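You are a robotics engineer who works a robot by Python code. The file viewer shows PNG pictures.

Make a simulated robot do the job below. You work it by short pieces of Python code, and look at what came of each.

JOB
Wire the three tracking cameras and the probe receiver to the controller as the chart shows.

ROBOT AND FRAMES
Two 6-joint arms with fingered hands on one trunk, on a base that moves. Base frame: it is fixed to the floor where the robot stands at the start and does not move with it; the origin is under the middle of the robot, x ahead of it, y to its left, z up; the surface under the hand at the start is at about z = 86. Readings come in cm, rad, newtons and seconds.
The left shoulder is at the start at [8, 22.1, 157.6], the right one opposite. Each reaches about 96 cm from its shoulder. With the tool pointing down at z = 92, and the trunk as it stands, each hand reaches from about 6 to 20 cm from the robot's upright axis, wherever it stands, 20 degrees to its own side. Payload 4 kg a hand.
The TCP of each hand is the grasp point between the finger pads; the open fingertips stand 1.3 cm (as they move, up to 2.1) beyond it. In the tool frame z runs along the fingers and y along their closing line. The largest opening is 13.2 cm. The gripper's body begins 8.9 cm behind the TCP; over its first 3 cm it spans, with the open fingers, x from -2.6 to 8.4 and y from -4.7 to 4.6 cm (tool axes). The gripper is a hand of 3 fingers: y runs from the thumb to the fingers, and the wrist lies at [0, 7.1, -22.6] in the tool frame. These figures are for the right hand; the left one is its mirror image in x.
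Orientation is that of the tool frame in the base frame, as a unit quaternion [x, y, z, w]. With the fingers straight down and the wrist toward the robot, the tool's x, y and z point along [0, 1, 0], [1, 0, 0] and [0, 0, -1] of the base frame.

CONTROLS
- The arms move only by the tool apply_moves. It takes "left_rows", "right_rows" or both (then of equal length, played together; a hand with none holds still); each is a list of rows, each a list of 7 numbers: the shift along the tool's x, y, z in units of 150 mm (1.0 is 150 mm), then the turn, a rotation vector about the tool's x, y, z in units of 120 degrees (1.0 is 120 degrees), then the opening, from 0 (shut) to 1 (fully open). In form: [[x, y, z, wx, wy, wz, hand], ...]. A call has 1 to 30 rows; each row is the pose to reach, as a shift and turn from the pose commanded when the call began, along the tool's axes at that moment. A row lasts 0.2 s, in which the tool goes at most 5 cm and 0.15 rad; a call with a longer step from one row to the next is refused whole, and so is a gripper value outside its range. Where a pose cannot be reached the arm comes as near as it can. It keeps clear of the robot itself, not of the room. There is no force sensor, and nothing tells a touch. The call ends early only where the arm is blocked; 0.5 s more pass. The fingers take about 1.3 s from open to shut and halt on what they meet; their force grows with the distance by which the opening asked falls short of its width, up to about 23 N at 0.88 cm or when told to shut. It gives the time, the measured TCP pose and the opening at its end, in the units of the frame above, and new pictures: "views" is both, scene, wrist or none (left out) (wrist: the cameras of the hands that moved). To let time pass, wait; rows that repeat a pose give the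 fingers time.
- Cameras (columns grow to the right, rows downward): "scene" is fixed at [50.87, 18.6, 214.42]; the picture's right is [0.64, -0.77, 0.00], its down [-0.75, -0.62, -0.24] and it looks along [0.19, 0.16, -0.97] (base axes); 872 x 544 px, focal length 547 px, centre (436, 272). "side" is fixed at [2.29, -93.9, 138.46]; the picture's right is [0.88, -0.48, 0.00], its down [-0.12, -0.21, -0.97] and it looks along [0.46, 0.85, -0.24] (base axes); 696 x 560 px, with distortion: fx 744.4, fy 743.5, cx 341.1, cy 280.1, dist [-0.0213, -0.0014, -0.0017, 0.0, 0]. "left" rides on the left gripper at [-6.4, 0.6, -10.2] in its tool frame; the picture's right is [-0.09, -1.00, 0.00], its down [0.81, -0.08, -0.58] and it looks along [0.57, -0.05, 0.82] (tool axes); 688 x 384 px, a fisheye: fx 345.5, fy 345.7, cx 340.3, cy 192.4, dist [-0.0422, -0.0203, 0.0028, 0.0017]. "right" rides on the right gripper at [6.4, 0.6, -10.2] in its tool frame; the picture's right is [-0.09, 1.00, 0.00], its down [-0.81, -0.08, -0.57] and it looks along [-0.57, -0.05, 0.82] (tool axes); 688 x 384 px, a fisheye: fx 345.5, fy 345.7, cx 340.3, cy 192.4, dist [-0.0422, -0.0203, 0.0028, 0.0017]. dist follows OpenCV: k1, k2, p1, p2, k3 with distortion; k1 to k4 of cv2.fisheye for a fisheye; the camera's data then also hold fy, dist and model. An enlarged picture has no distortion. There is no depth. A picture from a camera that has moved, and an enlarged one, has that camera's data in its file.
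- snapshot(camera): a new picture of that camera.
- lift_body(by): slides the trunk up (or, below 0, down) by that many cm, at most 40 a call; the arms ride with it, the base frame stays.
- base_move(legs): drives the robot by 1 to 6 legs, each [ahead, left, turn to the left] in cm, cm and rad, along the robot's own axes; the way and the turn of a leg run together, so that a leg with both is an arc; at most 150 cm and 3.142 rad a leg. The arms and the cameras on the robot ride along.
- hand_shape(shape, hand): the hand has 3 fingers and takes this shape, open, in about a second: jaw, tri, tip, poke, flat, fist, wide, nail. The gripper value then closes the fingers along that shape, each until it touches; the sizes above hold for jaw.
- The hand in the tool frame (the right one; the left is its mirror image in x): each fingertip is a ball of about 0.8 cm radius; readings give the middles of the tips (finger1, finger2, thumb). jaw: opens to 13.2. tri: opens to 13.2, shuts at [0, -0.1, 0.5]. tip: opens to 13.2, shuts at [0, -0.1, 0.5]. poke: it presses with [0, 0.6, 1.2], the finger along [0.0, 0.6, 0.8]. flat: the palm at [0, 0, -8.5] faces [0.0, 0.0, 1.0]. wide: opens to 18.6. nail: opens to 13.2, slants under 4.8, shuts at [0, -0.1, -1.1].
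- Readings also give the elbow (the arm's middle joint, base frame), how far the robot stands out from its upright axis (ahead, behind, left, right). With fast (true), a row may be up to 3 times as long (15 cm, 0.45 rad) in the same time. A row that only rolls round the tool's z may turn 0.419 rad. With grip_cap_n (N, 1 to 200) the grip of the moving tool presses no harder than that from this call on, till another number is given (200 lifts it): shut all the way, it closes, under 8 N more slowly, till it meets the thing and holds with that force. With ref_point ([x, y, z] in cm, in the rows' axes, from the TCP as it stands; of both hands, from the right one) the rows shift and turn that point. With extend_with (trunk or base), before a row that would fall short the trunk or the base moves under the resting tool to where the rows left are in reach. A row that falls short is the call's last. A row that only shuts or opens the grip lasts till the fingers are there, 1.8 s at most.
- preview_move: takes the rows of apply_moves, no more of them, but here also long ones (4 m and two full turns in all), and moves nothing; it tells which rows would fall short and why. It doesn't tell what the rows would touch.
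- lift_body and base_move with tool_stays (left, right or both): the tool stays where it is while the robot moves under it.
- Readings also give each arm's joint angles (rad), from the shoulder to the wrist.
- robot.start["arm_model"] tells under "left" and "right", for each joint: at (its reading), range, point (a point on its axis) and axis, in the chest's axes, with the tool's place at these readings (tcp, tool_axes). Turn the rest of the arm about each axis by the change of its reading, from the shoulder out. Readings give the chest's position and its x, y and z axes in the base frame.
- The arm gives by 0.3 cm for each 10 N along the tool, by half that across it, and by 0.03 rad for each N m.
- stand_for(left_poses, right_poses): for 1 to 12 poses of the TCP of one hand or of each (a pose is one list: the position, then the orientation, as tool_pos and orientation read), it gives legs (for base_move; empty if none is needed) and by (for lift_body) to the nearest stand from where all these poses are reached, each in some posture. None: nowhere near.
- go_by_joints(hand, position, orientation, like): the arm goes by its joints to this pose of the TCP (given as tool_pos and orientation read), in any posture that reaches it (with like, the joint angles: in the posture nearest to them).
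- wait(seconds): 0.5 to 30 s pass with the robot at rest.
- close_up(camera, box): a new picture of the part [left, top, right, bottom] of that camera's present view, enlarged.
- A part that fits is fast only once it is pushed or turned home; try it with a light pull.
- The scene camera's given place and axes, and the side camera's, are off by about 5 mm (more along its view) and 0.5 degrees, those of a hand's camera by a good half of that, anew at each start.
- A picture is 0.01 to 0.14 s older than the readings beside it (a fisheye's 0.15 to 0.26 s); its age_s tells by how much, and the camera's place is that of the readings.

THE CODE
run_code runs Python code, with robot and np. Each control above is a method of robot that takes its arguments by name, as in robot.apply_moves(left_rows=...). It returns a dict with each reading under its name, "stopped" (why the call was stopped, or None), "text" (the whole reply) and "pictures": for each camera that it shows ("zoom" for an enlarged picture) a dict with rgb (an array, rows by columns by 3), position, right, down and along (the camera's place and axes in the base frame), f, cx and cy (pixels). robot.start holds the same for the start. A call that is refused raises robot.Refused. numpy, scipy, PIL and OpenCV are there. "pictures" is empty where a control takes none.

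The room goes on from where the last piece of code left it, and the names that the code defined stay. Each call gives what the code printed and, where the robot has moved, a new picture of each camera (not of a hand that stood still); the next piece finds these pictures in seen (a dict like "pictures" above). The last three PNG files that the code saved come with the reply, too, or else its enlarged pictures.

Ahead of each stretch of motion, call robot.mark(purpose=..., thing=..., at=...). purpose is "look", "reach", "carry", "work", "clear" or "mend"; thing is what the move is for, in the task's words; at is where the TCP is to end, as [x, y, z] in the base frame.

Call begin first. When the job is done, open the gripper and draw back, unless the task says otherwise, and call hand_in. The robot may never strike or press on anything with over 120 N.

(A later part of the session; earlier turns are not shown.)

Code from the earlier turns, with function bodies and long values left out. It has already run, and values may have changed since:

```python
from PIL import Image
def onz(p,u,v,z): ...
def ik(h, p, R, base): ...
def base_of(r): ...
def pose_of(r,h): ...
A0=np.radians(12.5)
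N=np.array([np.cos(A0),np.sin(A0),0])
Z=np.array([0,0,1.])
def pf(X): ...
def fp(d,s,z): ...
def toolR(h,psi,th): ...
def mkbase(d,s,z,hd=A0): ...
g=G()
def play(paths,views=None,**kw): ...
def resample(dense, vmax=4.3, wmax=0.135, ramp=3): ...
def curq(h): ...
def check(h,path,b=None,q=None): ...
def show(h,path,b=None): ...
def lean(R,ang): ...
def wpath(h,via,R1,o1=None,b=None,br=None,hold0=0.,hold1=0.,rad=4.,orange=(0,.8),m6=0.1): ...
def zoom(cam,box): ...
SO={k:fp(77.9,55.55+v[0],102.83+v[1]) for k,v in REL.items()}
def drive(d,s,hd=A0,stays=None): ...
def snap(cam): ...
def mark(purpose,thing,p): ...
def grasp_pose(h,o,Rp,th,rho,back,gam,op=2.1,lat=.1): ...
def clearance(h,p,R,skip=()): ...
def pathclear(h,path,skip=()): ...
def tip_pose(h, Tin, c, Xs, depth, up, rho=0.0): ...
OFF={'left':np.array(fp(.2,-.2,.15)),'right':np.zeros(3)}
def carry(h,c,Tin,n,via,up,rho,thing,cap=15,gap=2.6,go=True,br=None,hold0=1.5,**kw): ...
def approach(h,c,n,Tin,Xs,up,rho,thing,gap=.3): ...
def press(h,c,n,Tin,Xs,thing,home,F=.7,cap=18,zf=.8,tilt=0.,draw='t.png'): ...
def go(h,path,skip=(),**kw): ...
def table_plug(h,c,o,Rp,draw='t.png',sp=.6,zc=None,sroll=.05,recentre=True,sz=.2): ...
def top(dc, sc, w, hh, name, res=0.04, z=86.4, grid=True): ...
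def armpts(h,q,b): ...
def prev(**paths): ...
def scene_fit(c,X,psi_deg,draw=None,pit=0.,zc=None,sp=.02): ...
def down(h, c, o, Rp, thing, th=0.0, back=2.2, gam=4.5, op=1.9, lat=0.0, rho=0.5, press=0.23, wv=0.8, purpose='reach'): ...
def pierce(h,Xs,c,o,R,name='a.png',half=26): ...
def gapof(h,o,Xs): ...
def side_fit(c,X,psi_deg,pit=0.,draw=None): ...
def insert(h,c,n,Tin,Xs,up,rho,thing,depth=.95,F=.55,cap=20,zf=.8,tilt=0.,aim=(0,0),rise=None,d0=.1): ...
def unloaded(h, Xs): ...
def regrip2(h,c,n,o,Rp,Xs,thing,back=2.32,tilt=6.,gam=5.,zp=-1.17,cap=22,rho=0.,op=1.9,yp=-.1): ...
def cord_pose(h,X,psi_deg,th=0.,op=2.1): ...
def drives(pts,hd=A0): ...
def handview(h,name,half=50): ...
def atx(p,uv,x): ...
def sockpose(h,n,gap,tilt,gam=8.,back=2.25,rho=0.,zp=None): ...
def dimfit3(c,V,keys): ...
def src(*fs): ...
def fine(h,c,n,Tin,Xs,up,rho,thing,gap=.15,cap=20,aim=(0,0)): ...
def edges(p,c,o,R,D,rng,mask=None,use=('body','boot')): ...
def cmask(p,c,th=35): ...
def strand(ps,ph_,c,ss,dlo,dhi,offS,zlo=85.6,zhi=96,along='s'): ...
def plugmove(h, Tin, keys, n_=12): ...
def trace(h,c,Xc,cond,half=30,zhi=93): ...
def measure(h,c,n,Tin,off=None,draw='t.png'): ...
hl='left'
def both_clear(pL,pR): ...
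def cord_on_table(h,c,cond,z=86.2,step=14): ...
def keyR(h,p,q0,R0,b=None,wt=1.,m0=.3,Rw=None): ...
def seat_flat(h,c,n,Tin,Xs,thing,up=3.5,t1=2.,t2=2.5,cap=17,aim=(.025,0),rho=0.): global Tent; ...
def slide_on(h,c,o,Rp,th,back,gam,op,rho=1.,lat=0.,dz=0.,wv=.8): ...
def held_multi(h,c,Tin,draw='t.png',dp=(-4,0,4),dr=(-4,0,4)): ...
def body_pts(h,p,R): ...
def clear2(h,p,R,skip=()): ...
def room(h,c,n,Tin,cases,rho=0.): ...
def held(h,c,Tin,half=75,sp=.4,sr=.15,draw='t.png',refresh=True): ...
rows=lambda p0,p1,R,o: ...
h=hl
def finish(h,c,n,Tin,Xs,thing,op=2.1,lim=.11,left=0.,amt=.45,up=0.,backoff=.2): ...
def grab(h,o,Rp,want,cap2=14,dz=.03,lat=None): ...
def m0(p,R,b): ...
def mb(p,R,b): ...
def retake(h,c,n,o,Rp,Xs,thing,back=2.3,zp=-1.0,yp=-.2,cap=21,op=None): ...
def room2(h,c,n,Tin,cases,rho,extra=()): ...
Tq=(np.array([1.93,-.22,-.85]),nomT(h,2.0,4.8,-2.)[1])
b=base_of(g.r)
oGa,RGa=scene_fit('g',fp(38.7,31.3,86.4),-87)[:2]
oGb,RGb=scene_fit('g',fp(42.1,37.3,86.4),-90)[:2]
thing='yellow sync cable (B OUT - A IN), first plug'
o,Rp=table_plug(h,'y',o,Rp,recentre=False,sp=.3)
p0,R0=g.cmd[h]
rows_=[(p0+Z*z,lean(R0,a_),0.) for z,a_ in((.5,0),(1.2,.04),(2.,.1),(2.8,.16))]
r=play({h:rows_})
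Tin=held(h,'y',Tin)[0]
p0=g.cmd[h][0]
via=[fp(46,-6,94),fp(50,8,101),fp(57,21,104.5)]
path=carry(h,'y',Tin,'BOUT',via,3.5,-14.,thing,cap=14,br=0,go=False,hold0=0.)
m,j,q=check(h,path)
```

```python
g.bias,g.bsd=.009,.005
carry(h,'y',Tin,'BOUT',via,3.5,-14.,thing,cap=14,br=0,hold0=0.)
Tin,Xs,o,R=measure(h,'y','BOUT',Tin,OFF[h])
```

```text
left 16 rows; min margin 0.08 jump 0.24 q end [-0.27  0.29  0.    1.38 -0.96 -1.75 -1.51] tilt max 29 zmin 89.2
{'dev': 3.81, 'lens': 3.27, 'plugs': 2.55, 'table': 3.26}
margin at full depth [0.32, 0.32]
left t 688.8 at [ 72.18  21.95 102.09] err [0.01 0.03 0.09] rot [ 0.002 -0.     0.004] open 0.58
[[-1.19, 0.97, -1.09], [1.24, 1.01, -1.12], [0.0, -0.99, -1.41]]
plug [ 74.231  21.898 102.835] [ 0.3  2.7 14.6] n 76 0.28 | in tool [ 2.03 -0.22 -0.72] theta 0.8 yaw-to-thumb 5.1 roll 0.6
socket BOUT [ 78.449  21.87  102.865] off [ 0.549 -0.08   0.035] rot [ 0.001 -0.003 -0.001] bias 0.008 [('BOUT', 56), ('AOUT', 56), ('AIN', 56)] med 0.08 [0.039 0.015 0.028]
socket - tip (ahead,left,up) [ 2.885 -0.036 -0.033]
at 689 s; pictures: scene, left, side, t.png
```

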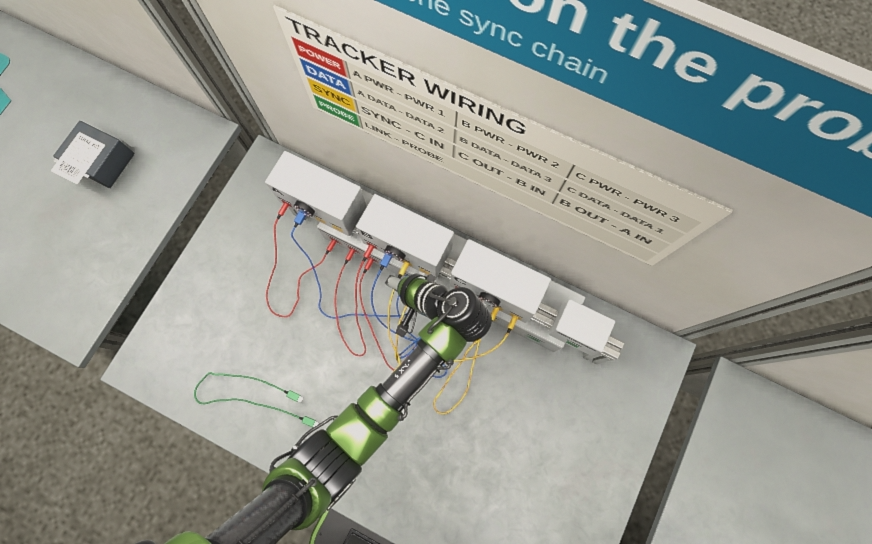

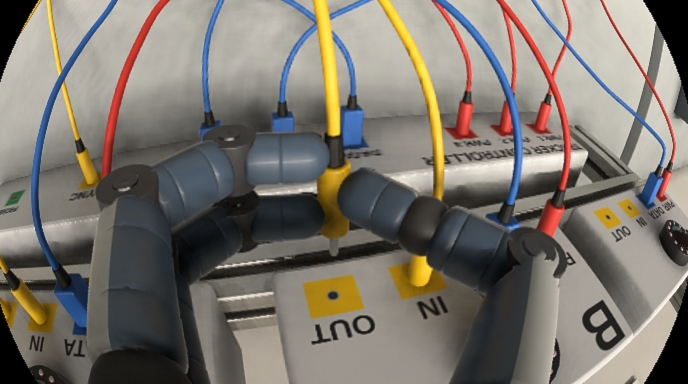

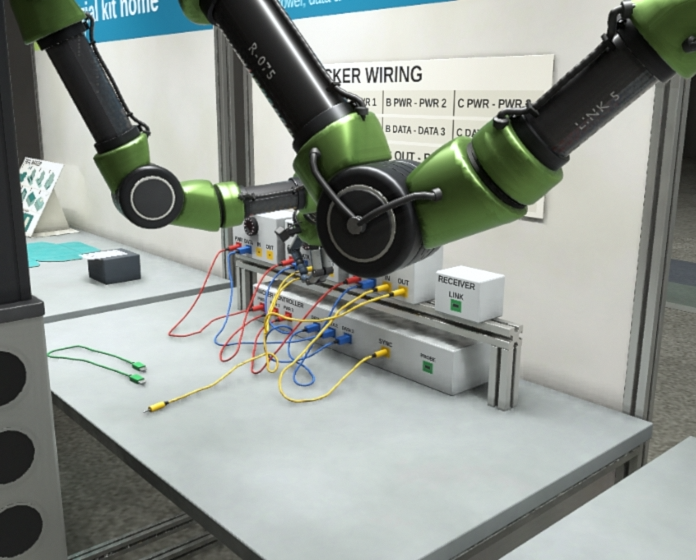

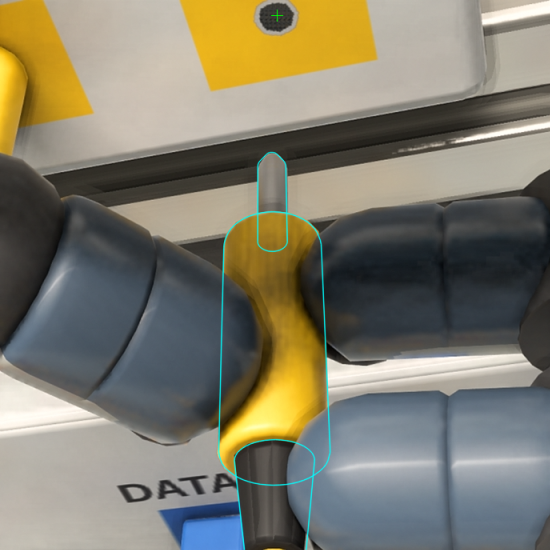

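```python
g.bias,g.bsd=.009,.003
Tin,Xs,o,R=approach(h,'y','BOUT',Tin,Xs,3.5,-14.,thing,gap=.35)
pierce(h,Xs,'y',o,R)
```

```text
left t 690.0 at [ 74.88  21.85 101.97] err [ 0.16 -0.05  0.05] rot [-0.001  0.003 -0.   ] open 0.51
plug [ 76.725  21.859 102.925] [-0.2  2.6 14.4] n 75 0.16 | in tool [ 2.01 -0.21 -0.71] theta 1.5 yaw-to-thumb 4.8 roll 0.6
socket BOUT [ 78.339  21.907 103.131] off [ 0.439 -0.043  0.301] rot [-0.    -0.001  0.001] bias 0.009 [('BOUT', 53), ('AOUT', 56), ('AIN', 56)] med 0.10 [0.025 0.011 0.021]
socket - tip (ahead,left,up) [0.28  0.053 0.146]
at 690 s; pictures: scene, left, side, t.png, a.png
```

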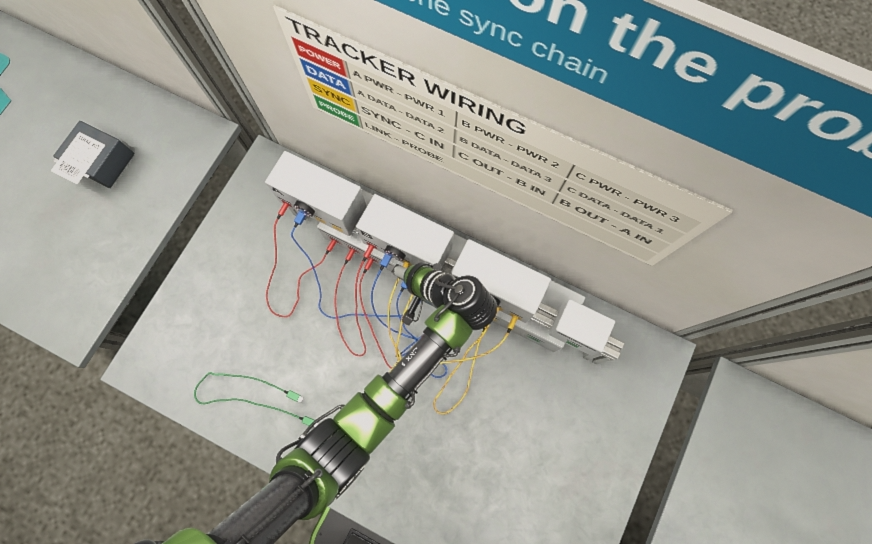

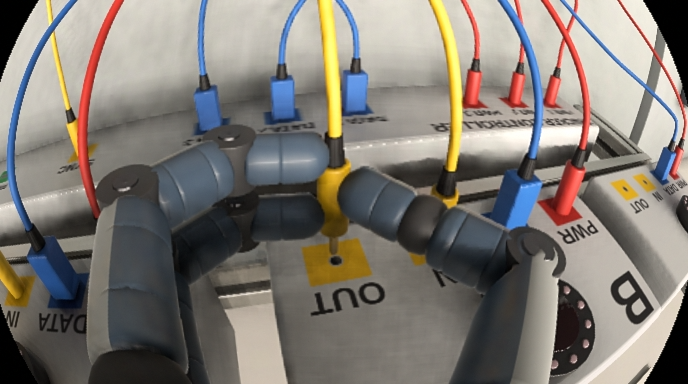

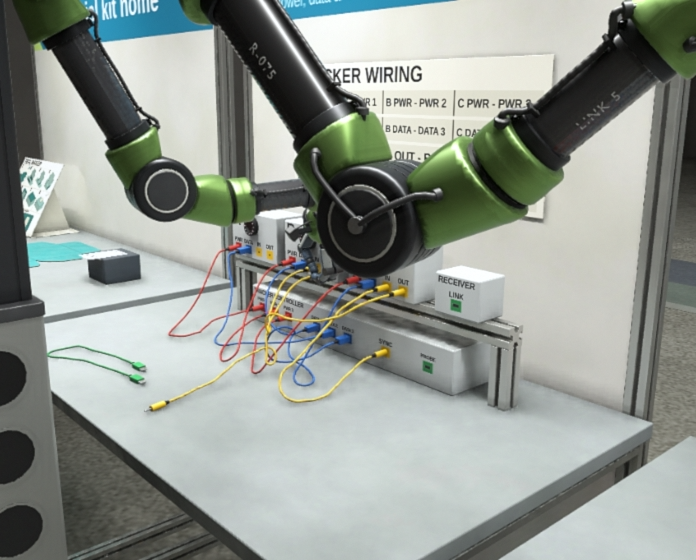

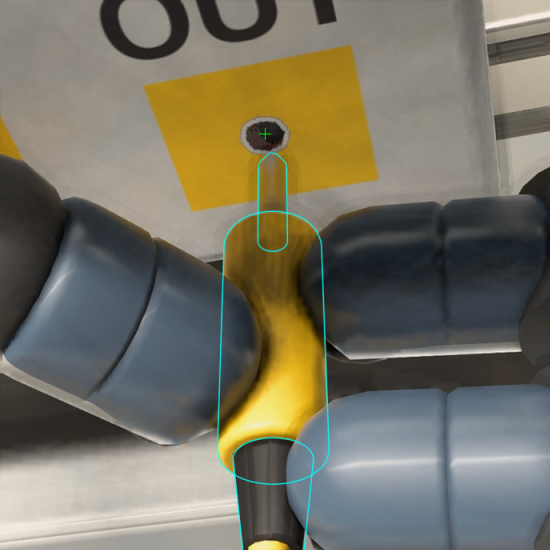

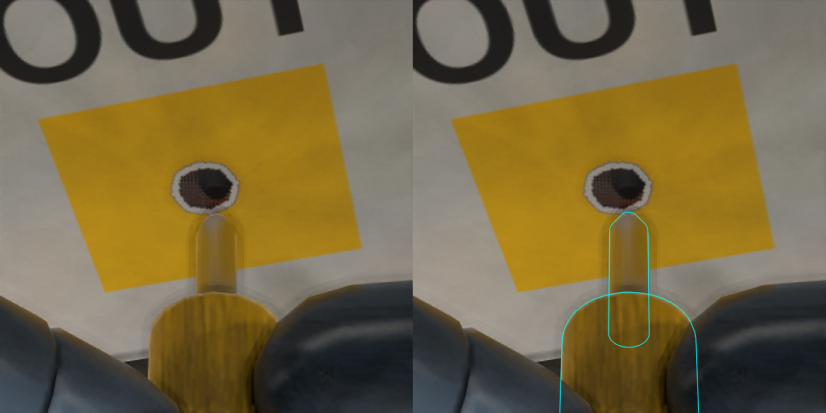

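```python
Tin,Xs,o,R=fine(h,'y','BOUT',Tin,Xs,3.5,-14.,thing,gap=.08,cap=14,aim=(0,0))
pierce(h,Xs,'y',o,R)
```

```text
left t 690.6 at [ 75.01  21.86 102.18] err [ 0.07 -0.08  0.17] rot [-0.003 -0.002 -0.004] open 0.51
plug [ 76.887  21.778 102.928] [-0.3  3.4 14.5] n 71 0.2 | in tool [ 2.01 -0.21 -0.69] theta 1.8 yaw-to-thumb 4.8 roll 0.6
socket BOUT [ 78.258  21.8   103.075] off [ 0.358 -0.15   0.245] rot [-0.002 -0.012 -0.001] bias 0.009 [('BOUT', 46), ('AOUT', 56), ('AIN', 56)] med 0.08 [0.025 0.011 0.021]
socket - tip (ahead,left,up) [0.039 0.03  0.068]
at 691 s; pictures: scene, side, t.png, a.png
```

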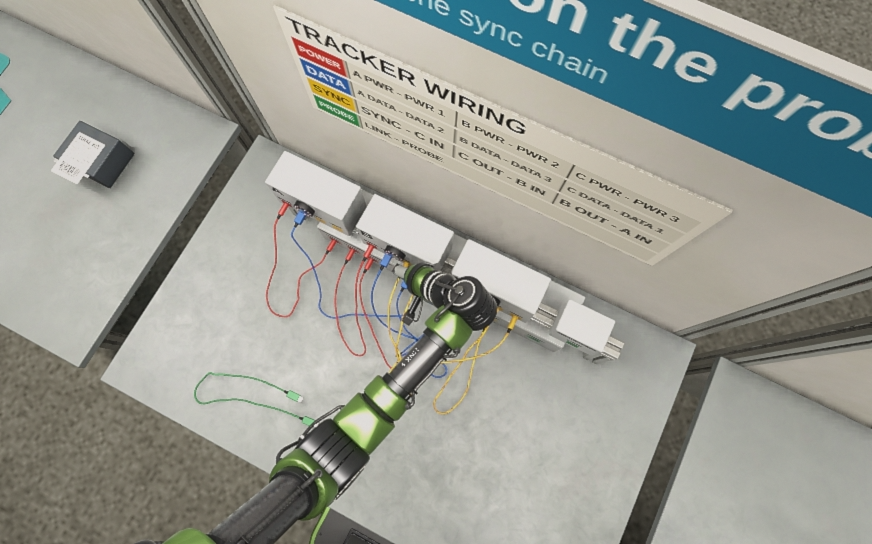

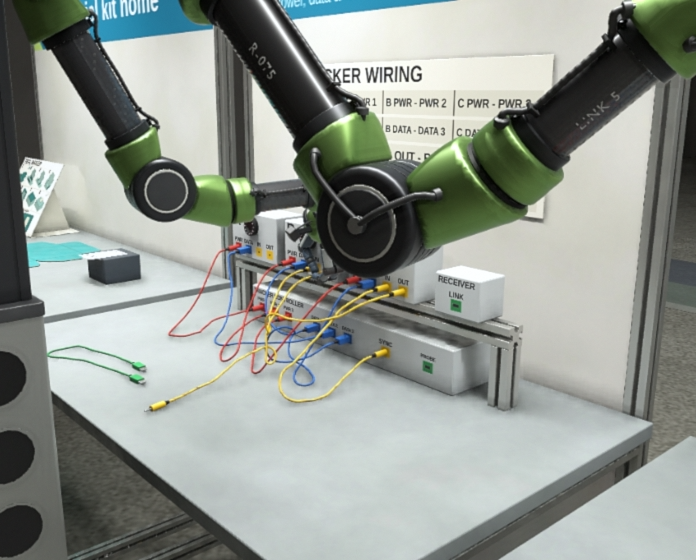

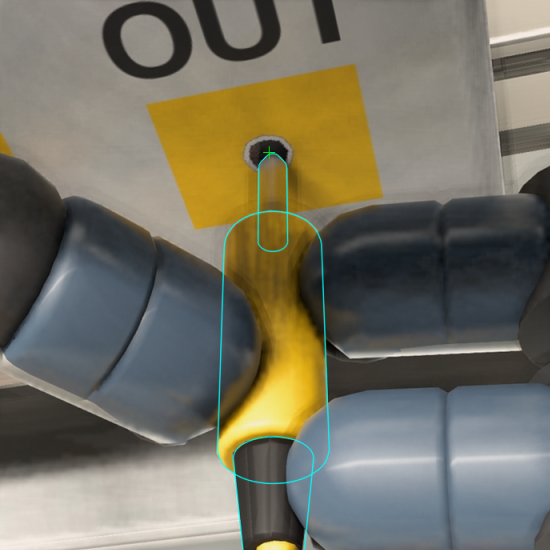

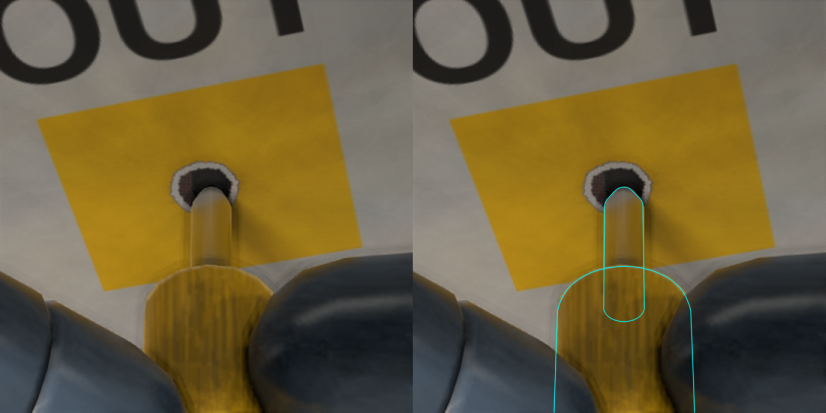

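```python
Tent=Tin
Tin,Xs,o,R=insert(h,'y','BOUT',Tin,Xs,3.5,-14.,thing,depth=.95,F=.5,cap=16,tilt=3.)
gp=gapof(h,o,Xs);g.tips=g.r[h+'_fingertips'];print(clearance(h,pose_of(g.r,h)[0]-(Xs-SO['BOUT']),pose_of(g.r,h)[1]));g.tips=None
pierce(h,Xs,'y',o,R)
```

```text
left t 692.3 at [ 75.91  21.87 102.23] err [-0.38 -0.04 -0.13] rot [ 0.001  0.    -0.001] open 0.49
[[-1.27, 0.97, -1.19], [1.24, 1.01, -1.12], [-0.02, -0.96, -1.26]]
plug [ 77.745  21.816 102.914] [ 0.1  1.7 15. ] n 66 0.3 | in tool [ 1.93 -0.18 -0.5 ] theta 6.1 yaw-to-thumb 3.5 roll 0.5
socket BOUT [ 78.201  21.816 102.9  ] off [ 0.301 -0.134  0.07 ] rot [ 0.003 -0.001 -0.002] bias 0.009 [('BOUT', 24), ('AOUT', 56), ('AIN', 56)] med 0.09 [0.031 0.015 0.026]
socket - tip (ahead,left,up) [-0.879 -0.004 -0.054]
gap on the axis 0.440
gap on the axis 0.440
{'dev': 0.43, 'lens': 0.4, 'plugs': 1.87, 'table': 16.08}
at 692 s; pictures: scene, left, side, t.png, a.png
```

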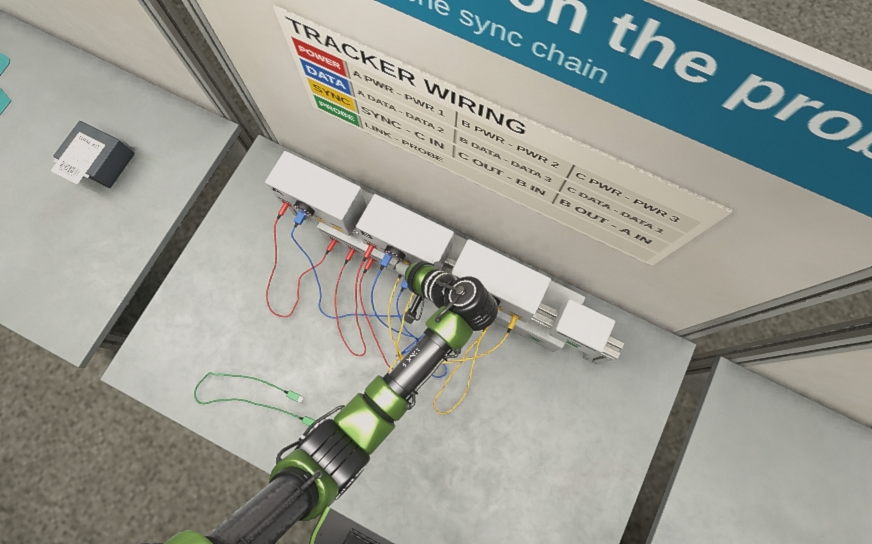

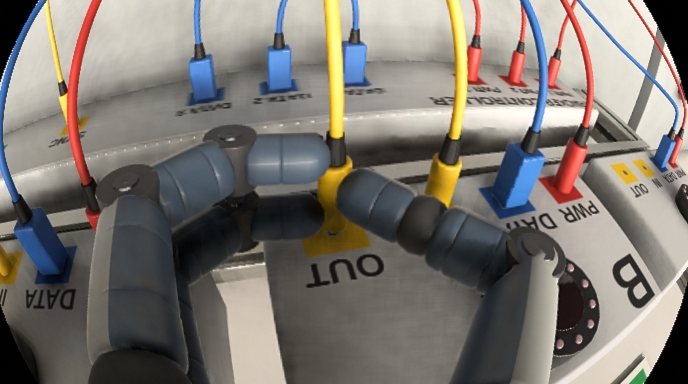

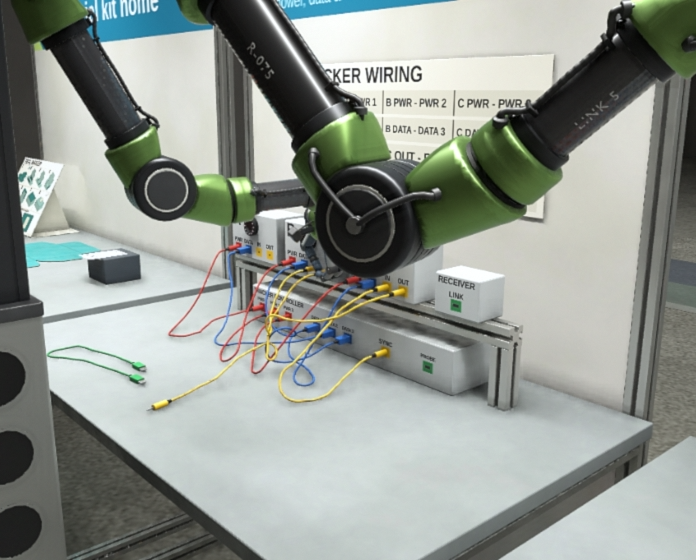

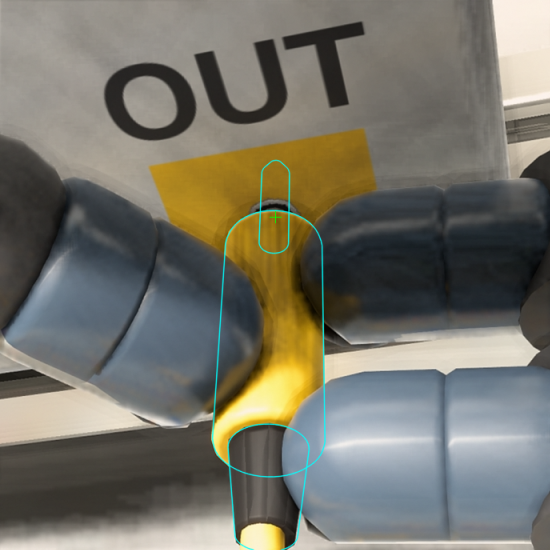

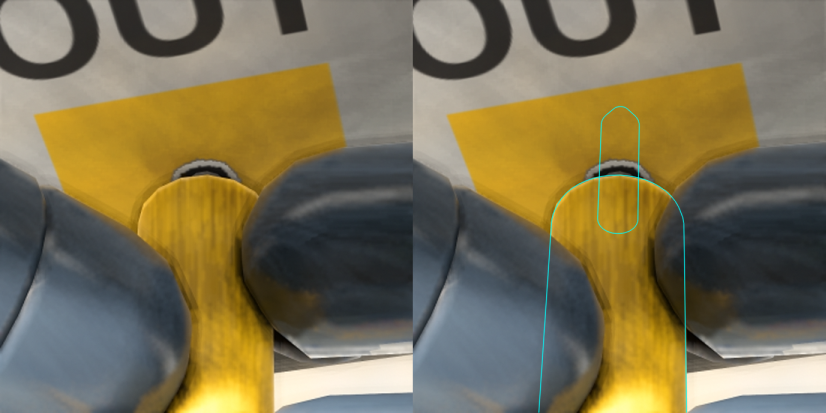

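```python
Tin,Xs,o,R=regrip2(h,'y','BOUT',o,R,Xs,thing,back=2.34,tilt=10.,gam=4.5,zp=-1.1,cap=22,rho=-14.,op=1.7)
Tent=Tin
g.tips=g.r[h+'_fingertips'];print(clearance(h,pose_of(g.r,h)[0]-(Xs-SO['BOUT']),pose_of(g.r,h)[1]));g.tips=None
if 2.1<Tin[0][0]<2.45 and abs(Tin[0][1]+.22)<.15 and gapof(h,o,Xs)<.55:
    Tin,Xs,o,R=press(h,'y','BOUT',Tin,Xs,thing,1.65,F=.95,cap=22,tilt=2.)
    gapof(h,o,Xs);g.tips=g.r[h+'_fingertips'];print(clearance(h,pose_of(g.r,h)[0]-(Xs-SO['BOUT']),pose_of(g.r,h)[1]));g.tips=None
pierce(h,Xs,'y',o,R)
```

```text
gap on the axis 0.440
unload [-0.34  0.02 -0.07] shift [-0.29  0.04 -0.39]
left t 695.8 at [ 75.94  21.99 102.06] err [0.28 0.03 0.17] rot [ 0.002  0.001 -0.003] open 0.59
[[-1.18, 1.02, -1.09], [1.2, 1.01, -1.19], [0.12, -1.05, -1.27]]
plug [ 77.823  21.69  102.98 ] [0.8 1.1 0. ] n 71 0.32 | in tool [ 2.2  -0.23 -0.71] theta 9.1 yaw-to-thumb 6.0 roll -13.0
socket BOUT [ 78.186  21.702 103.002] off [ 0.286 -0.248  0.172] rot [ 0.    -0.    -0.002] bias 0.009 [('BOUT', 28), ('AOUT', 56), ('AIN', 56)] med 0.10 [0.029 0.012 0.022]
socket - tip (ahead,left,up) [-0.972 -0.008 -0.003]
gap on the axis 0.392
{'dev': 0.53, 'lens': 0.28, 'plugs': 1.44, 'table': 15.69}
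gap on the axis 0.392
left t 697.4 at [ 76.39  21.94 102.16] err [-0.59  0.08 -0.16] rot [0.004 0.008 0.001] open 0.54
[[-1.18, 1.02, -1.09], [1.21, 1.04, -1.12], [0.12, -1.05, -1.27]]
plug [ 78.07   21.759 102.956] [ 2.1 -1.5  0.1] n 75 0.35 | in tool [ 1.98 -0.2  -0.61] theta 13.3 yaw-to-thumb 5.8 roll -13.0
socket BOUT [ 78.041  21.777 102.903] off [ 0.141 -0.173  0.073] rot [ 0. -0.  0.] bias 0.009 [('BOUT', 14), ('AOUT', 56), ('AIN', 56)] med 0.08 [0.052 0.017 0.036]
socket - tip (ahead,left,up) [-1.363 -0.031 -0.017]
gap on the axis -0.099
{'dev': -0.06, 'lens': -0.13, 'plugs': 1.67, 'table': 15.85}
at 697 s; pictures: scene, left, side, t.png, a.png
```

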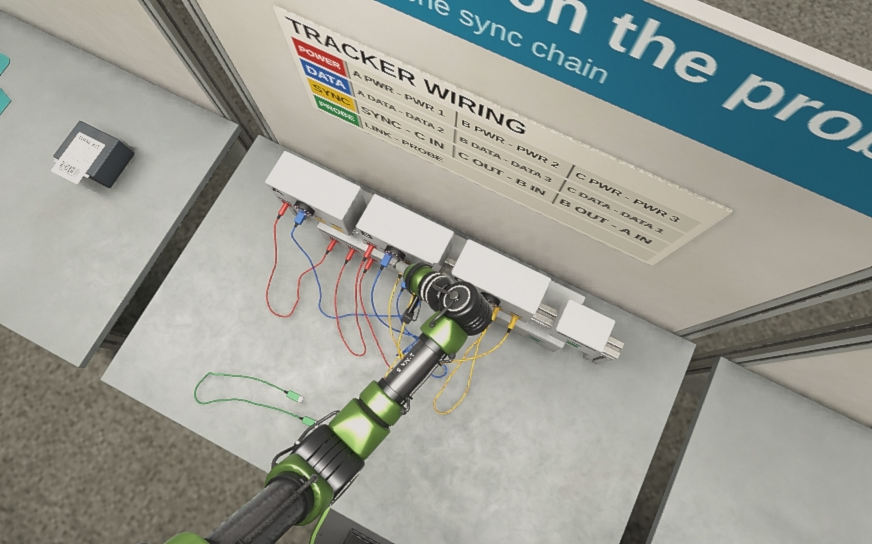

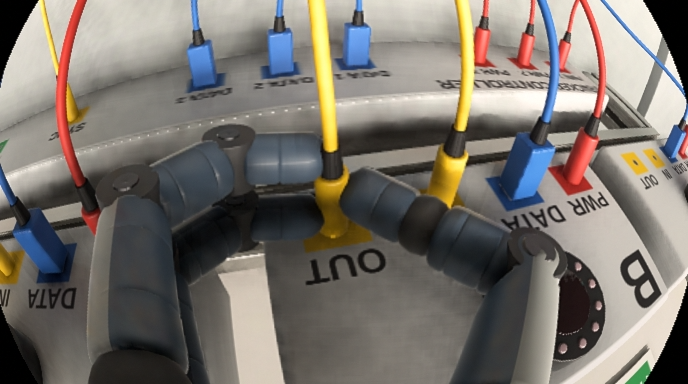

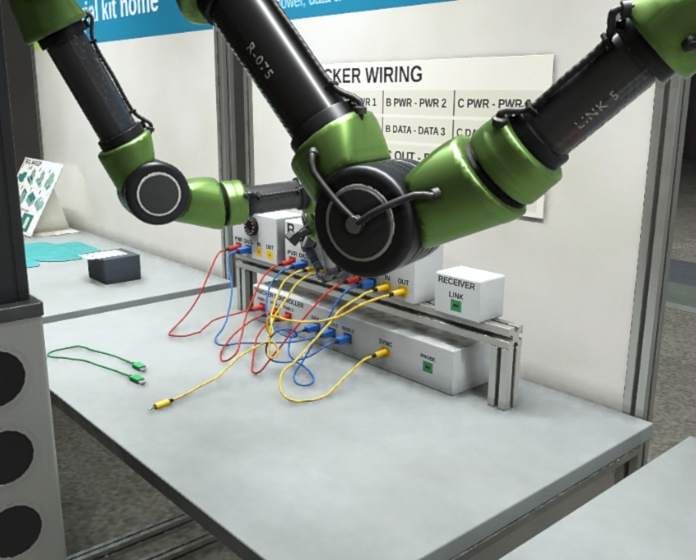

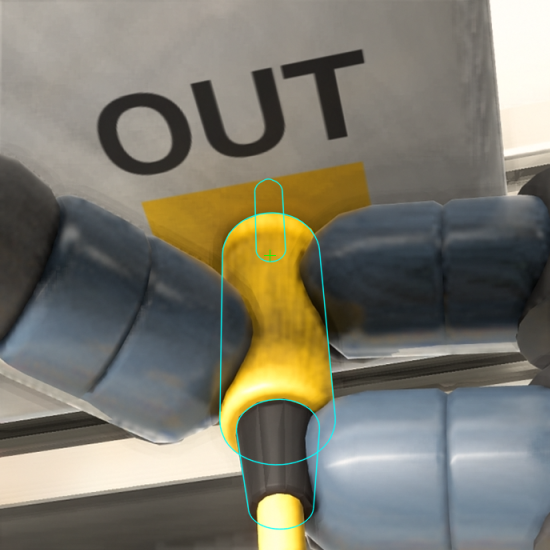

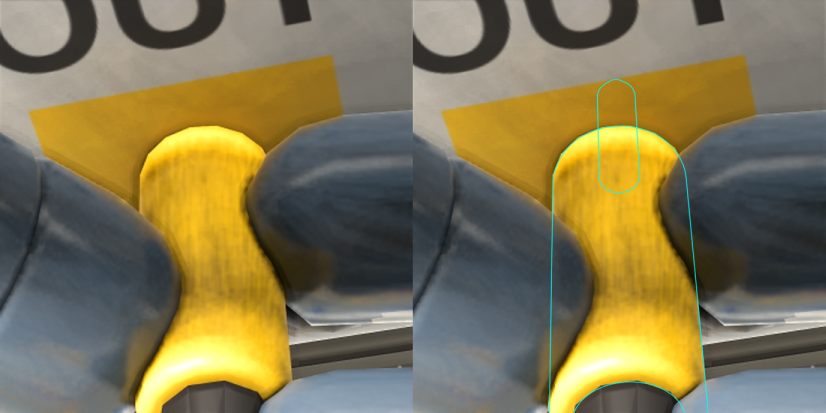

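```python
Tin,Xs,o,R=finish(h,'y','BOUT',Tin,Xs,thing,op=1.7,lim=.0,amt=.4,backoff=.25)
p=zoom('side',[130,300,330,440]);Image.fromarray(p['rgb']).save('a.png')
ps=snap('side');print(pf(onz(ps,160,405,86.5)),pf(onz(ps,151,409,86.5)),pf(onz(ps,170,400,86.5)))
```

```text
left t 698.5 at [ 76.3   22.03 101.96] err [0.27 0.02 0.25] rot [ 0.    -0.001 -0.001] open 0.55
plug [ 78.193  21.796 103.005] [ 1.7  1.5 -0. ] n 79 0.36 | in tool [ 2.1  -0.22 -0.7 ] theta 10.9 yaw-to-thumb 6.2 roll -12.9
socket BOUT [ 78.161  21.812 102.991] off [ 0.261 -0.138  0.161] rot [-0.001 -0.    -0.   ] bias 0.009 [('BOUT', 18), ('AOUT', 56), ('AIN', 56)] med 0.08 [0.032 0.014 0.023]
socket - tip (ahead,left,up) [-1.367 -0.024 -0.05 ]
gap on the axis -0.052
left t 699.6 at [ 76.12  21.9  101.84] err [ 0.15 -0.07 -0.  ] rot [ 0.001  0.001 -0.003] open 1.74
plug [ 78.101  21.775 103.1  ] [ 1.1  1.4 -0. ] n 142 0.19 | in tool [ 2.32 -0.31 -0.68] theta 10.6 yaw-to-thumb 5.7 roll -13.0
socket BOUT [ 78.084  21.786 103.081] off [ 0.184 -0.164  0.251] rot [-0.001 -0.001 -0.001] bias 0.009 [('BOUT', 45), ('AOUT', 56), ('AIN', 56)] med 0.10 [0.025 0.01  0.019]
socket - tip (ahead,left,up) [-1.351 -0.014 -0.051]
gap on the axis -0.044
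['PWR1', 'APWR', 'SYNC', 'CIN', 'DATA1', 'CDATA', 'DATA2', 'ADATA', 'DATA3', 'BDATA', 'PWR3', 'CPWR', 'PWR2', 'BPWR', 'BIN', 'COUT', 'BOUT']
[36.26  17.588 86.5  ] [34.3   17.065 86.5  ] [38.615 18.402 86.5  ]
at 700 s; pictures: scene, left, side, t.png, a.png
```

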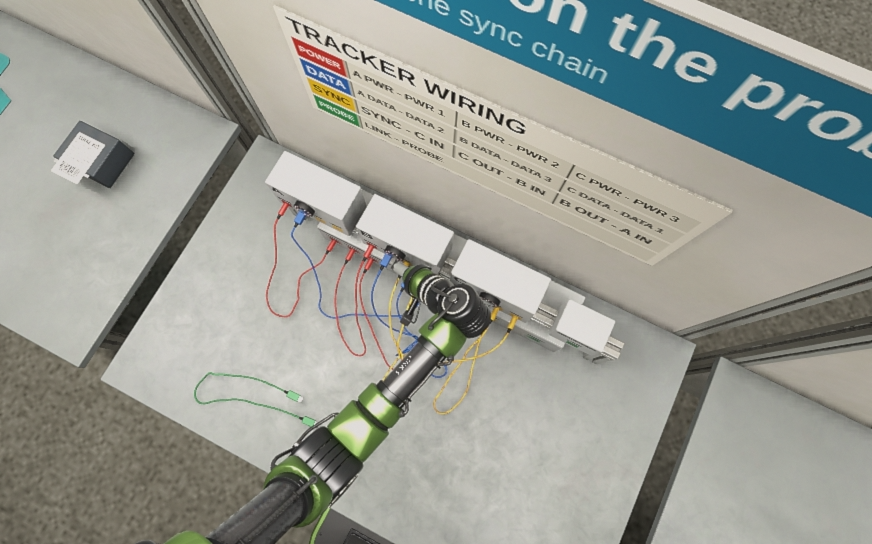

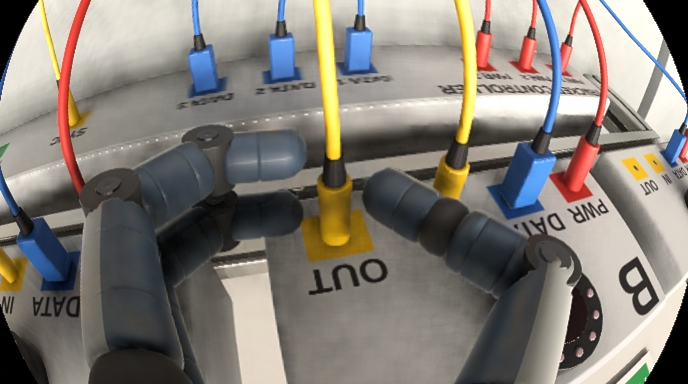

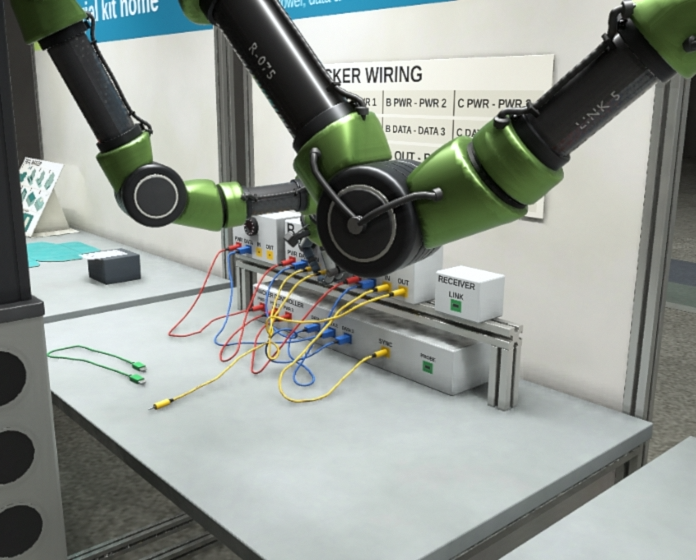

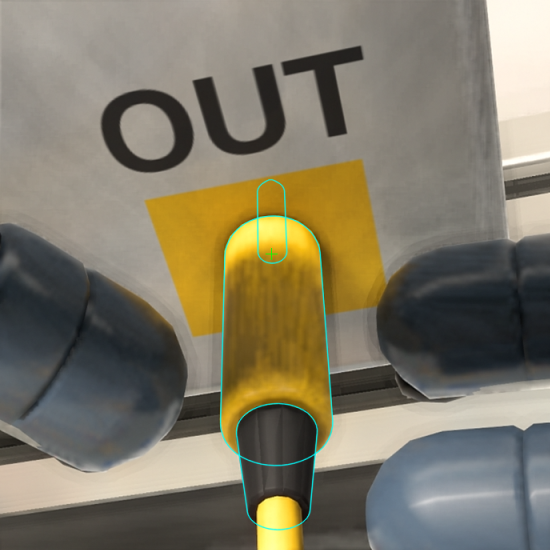

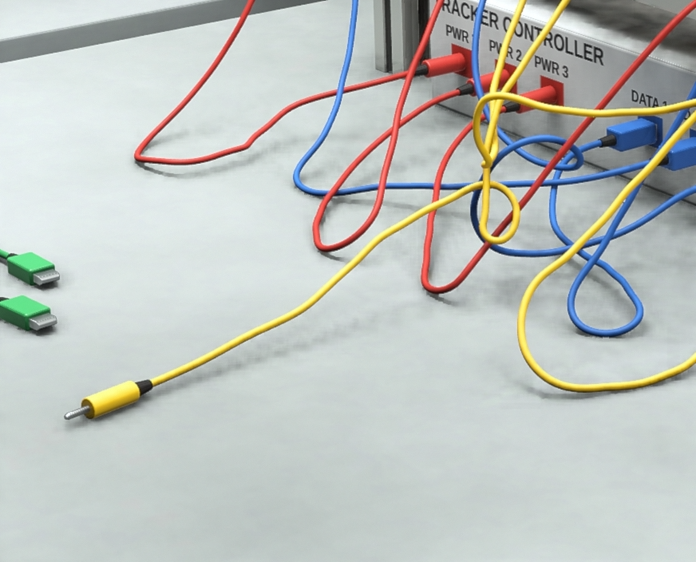

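```python
p=zoom('side',[245,300,305,375]);Image.fromarray(p['rgb']).save('a.png')
for pit in(0,-8):
    oY,RY=side_fit('y',fp(36.3,17.6,86.5),-164,pit=pit,draw='t.png')
def elbow(q,b2): return armpts(hl,q,b2)[2]
P1={k:grasp_pose(h,o_,R_,np.radians(th),np.radians(.5),2.0,np.radians(4.5),op=1.8,lat=0) for k,(o_,R_,th) in dict(Y1a=(oY,RY,.5),Ga=(oGa,RGa,3),Gb=(oGb,RGb,3)).items()}
sA=[tip_pose(h,Tq,'y',SO['AIN'],dep,np.radians(up),np.radians(-5)) for dep,up in((-2.6,3.5),(2.,9))]
for d_,s_b in((5,0),(5,6),(8,16),(8,20),(10,22),(12,20),(12,24),(14,22),(14,26)):
    b2=mkbase(d_,s_b,157.44);s=''
    for k,v in P1.items():
        o_=ik(h,*v,b2)
        s+=' %s m %.2f q7 %.1f el %s'%(k,o_[0][1],o_[0][0][6],elbow(o_[0][0],b2)[:2].round(0)) if o_ else ' %s None'%k
    print(d_,s_b,s,'AIN',[m0(*v,b2) for v in sA])
```

```text
side plug [35.71 17.75 86.54] [-170.6   -0.2   -0. ] 130 0.34
side plug [35.71 17.77 86.52] [-171.2   -0.5   -0.5] 131 0.35
5 0  Y1a m 0.59 q7 1.4 el [ 0. 21.] Ga m 0.65 q7 2.4 el [-1. 16.] Gb m 0.85 q7 2.2 el [ 5. 19.] AIN [0.45, 0.14]
5 6  Y1a m 0.74 q7 1.6 el [ 0. 23.] Ga m 0.29 q7 2.7 el [-4. 18.] Gb m 0.66 q7 2.3 el [ 2. 18.] AIN [0.55, 0.31]
8 16  Y1a m 0.85 q7 1.9 el [ 2. 26.] Ga m 0.40 q7 -2.6 el [-6. 26.] Gb m 0.12 q7 2.9 el [-4. 21.] AIN [0.48, 0.6]
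8 20  Y1a m 0.91 q7 2.0 el [ 4. 25.] Ga m 0.68 q7 -2.3 el [-4. 28.] Gb m -0.05 q7 -3.0 el [-4. 23.] AIN [0.43, 0.55]
10 22  Y1a m 0.86 q7 2.1 el [ 4. 26.] Ga m 0.67 q7 -2.1 el [-3. 30.] Gb m 0.18 q7 -2.8 el [-5. 25.] AIN [0.38, 0.49]
12 20  Y1a m 0.83 q7 2.1 el [ 2. 27.] Ga m 0.60 q7 -2.1 el [-5. 32.] Gb m 0.01 q7 -3.0 el [-7. 24.] AIN [0.38, 0.49]
12 24  Y1a m 0.75 q7 2.3 el [ 5. 26.] Ga m 0.67 q7 -1.9 el [-1. 32.] Gb m 0.43 q7 -2.6 el [-5. 28.] AIN [0.33, 0.44]
14 22  Y1a m 0.75 q7 2.3 el [ 3. 28.] Ga m 0.60 q7 -1.9 el [-3. 34.] Gb m 0.32 q7 -2.7 el [-8. 27.] AIN [0.33, 0.44]
14 26  Y1a m 0.62 q7 2.4 el [ 5. 26.] Ga m 0.68 q7 -1.8 el [ 1. 33.] Gb m 0.62 q7 -2.3 el [-5. 30.] AIN [0.28, 0.39]
at 700 s; pictures: a.png, t.png
```

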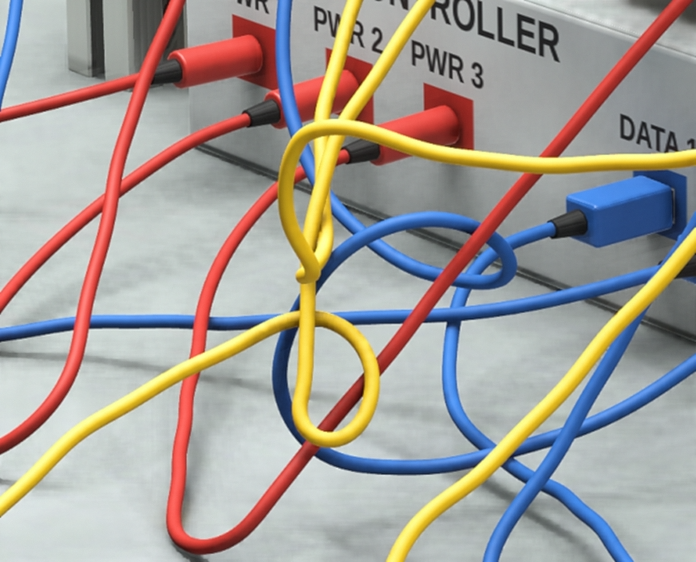

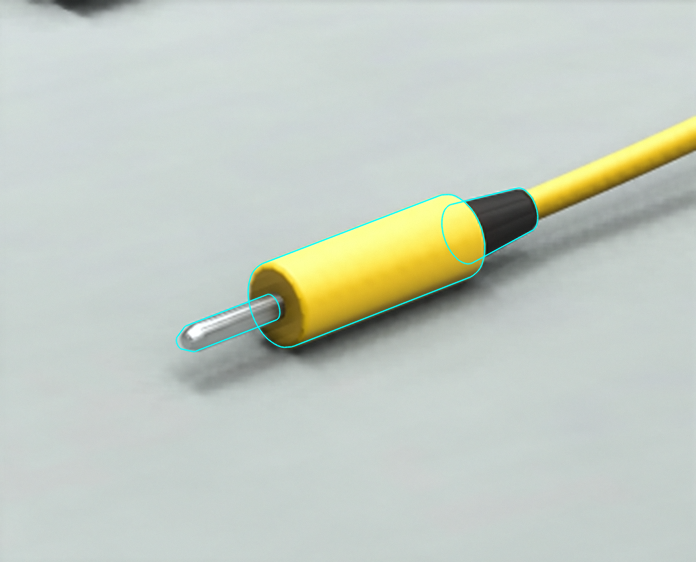

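```python
thing='yellow sync cable (B OUT - A IN), second plug'
pg,Rg=grasp_pose(h,oY,RY,np.radians(.5),np.radians(.5),2.0,np.radians(4.5),op=1.8,lat=0);ph=pg+Z*2.2
p0,R0=g.cmd[h];up_=-R0[:,2];b=base_of(g.r);b2=mkbase(12,24,157.44)
pm=fp(54,21,103);Rm=lean(toolR(h,A0+np.radians(12),0.),.3)
print(m0(pm,Rm,b),m0(pm,Rm,b2),m0(pm,Rm,mkbase(13.5,12,157.44)))
path=resample(wpath(h,[p0+up_*1.4-N*.5,p0+up_*2.6-N*3,fp(63,21,105),pm],Rm,1.8/13.2,br=0,hold0=5,hold1=0,rad=4))
for p,R,_ in path[:3]: print(pf(p).round(2),clearance(h,p,R,('BOUT',)))
mark('reach',thing,ph)
r=go(h,path,('BOUT',));print(r['stopped'])
top(50,22,44,40,'top.png',res=0.04)
```

```text
0.06 -0.13 -0.07
[ 75.15  21.72 102.93] {'dev': 1.08, 'lens': 1.06, 'plugs': 2.09, 'table': 16.58}
[ 72.69  21.43 104.13] {'dev': 3.54, 'lens': 3.59, 'plugs': 3.69, 'table': 17.78}
[ 69.08  21.25 104.56] {'dev': 7.04, 'lens': 7.22, 'plugs': 6.12, 'table': 18.37}
left 10 rows; min margin 0.06 jump 0.14 q end [-0.05 -0.18  0.    2.06 -0.42 -1.95 -1.46] tilt max 24 zmin 102.9
{'dev': 1.08, 'lens': 1.06, 'plugs': 2.09, 'table': 16.58}
left t 702.9 at [ 54.01  20.92 102.93] err [ 0.01 -0.08 -0.07] rot [-0.002 -0.005 -0.005] open 1.81
None
at 703 s; pictures: scene, left, side, top.png
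```

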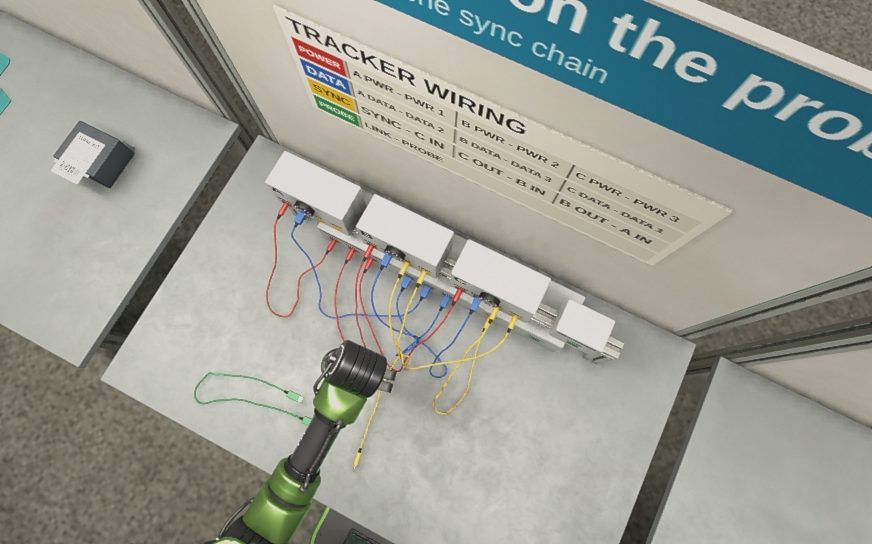

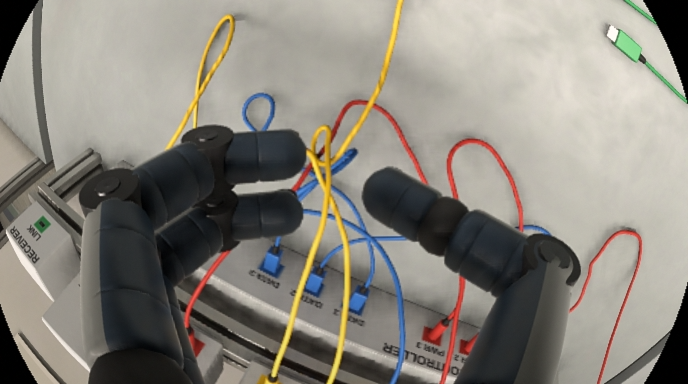

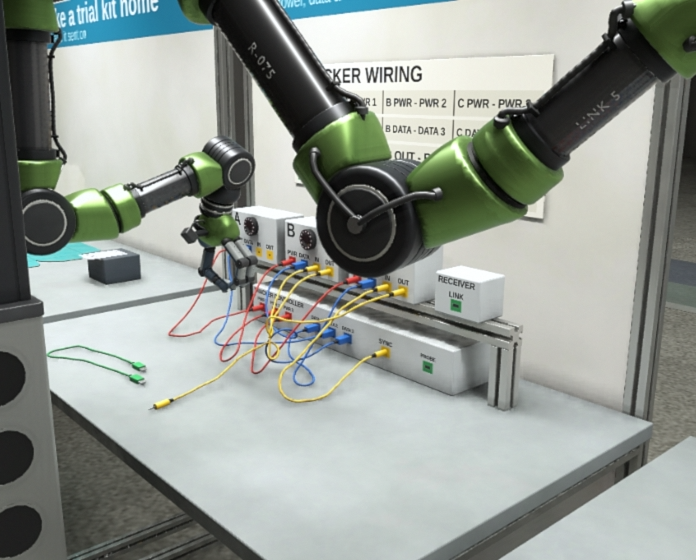

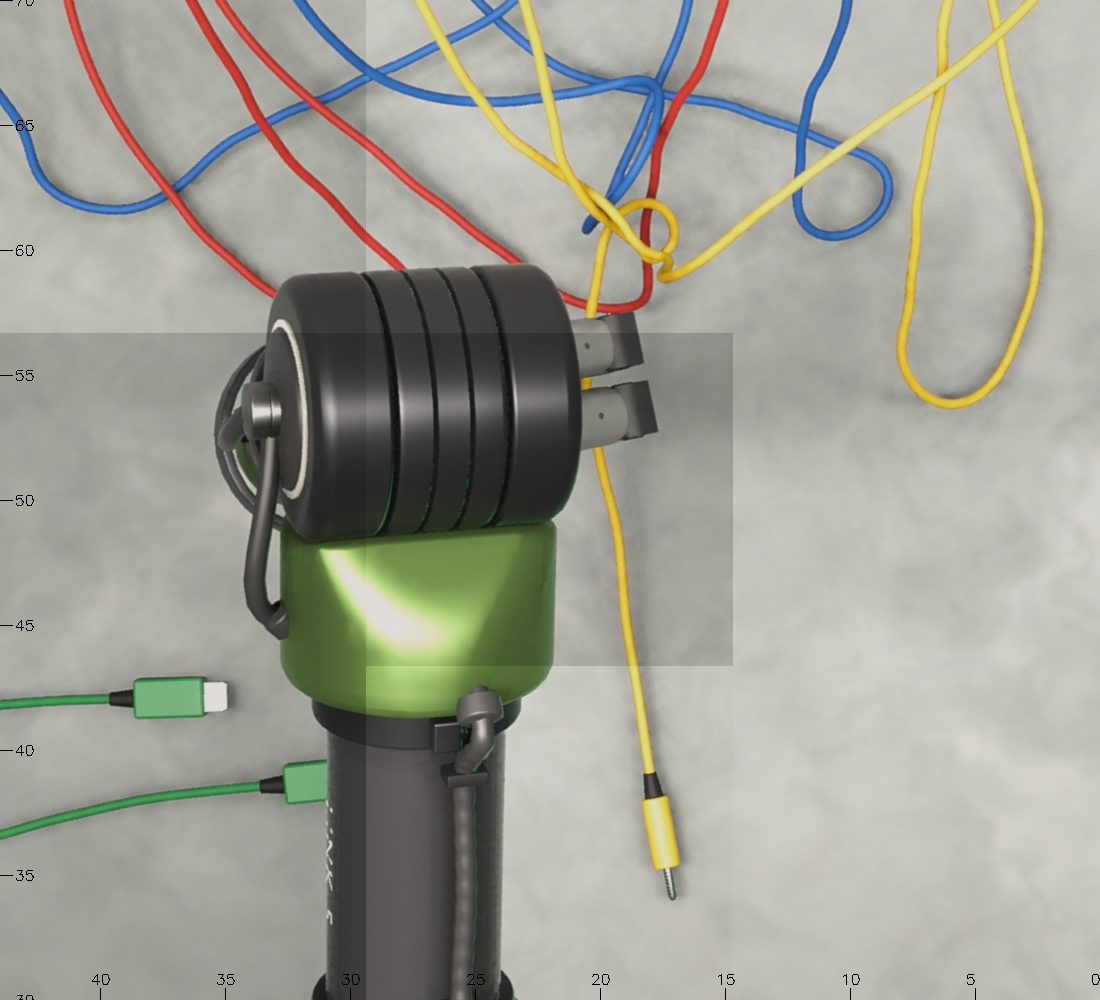

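```python
r=drive(12,24)
oY,RY=scene_fit('y',fp(36.7,17.6,86.4),-170.5,draw='a.png')[:2]
pg,Rg=grasp_pose(h,oY,RY,np.radians(.5),np.radians(.5),2.0,np.radians(4.5),op=1.8,lat=0);ph=pg+Z*2.2
p0,R0=g.cmd[h]
path=resample(wpath(h,[fp(45,33,95),fp(39,21,93),ph+Z*2,ph],Rg,1.8/13.2,br=0,hold0=0,hold1=2,rad=5))
show(h,path);m,j,q=check(h,path);print(m,pathclear(h,path));print([round(float(np.degrees(np.arccos(-R_[2,2])))) for _,R_,_ in path])
prev(left=path[:30])
```

```text
base [ 12.24  24.39 157.47] 12.55 None t 705.6 L [ 50.92  44.21 102.93] R [ 44.34 -50.43 125.68]
scene plug [35.42 17.36 86.52] [-169.6   -0.2    0. ] 166 0.41
left 28 rows; min margin 0.08 jump 0.21 q end [-0.92 -0.26  0.    1.65  0.47 -0.84  2.38] tilt max 52 zmin 88.0
[0.08 0.13 0.21 0.28 0.36 0.44 0.46 0.48 0.51 0.53 0.56 0.57 0.58 0.6  0.62 0.64 0.65 0.65 0.66 0.67 0.68 0.69 0.71 0.74 0.68 0.63 0.61 0.63] {'dev': 24.27, 'lens': 23.78, 'plugs': 22.86, 'table': 2.28}
[19, 22, 26, 30, 34, 38, 42, 46, 48, 50, 52, 52, 52, 51, 49, 47, 45, 41, 38, 33, 29, 24, 19, 14, 9, 3, 1, 1]
every row is in reach
left fingertips at the last pose, as now bent (base frame): [[33.2, 27.6, 89.2], [31.0, 26.8, 89.3], [33.2, 23.9, 89.3]]
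at 706 s; pictures: scene, right, left, side, a.png
```

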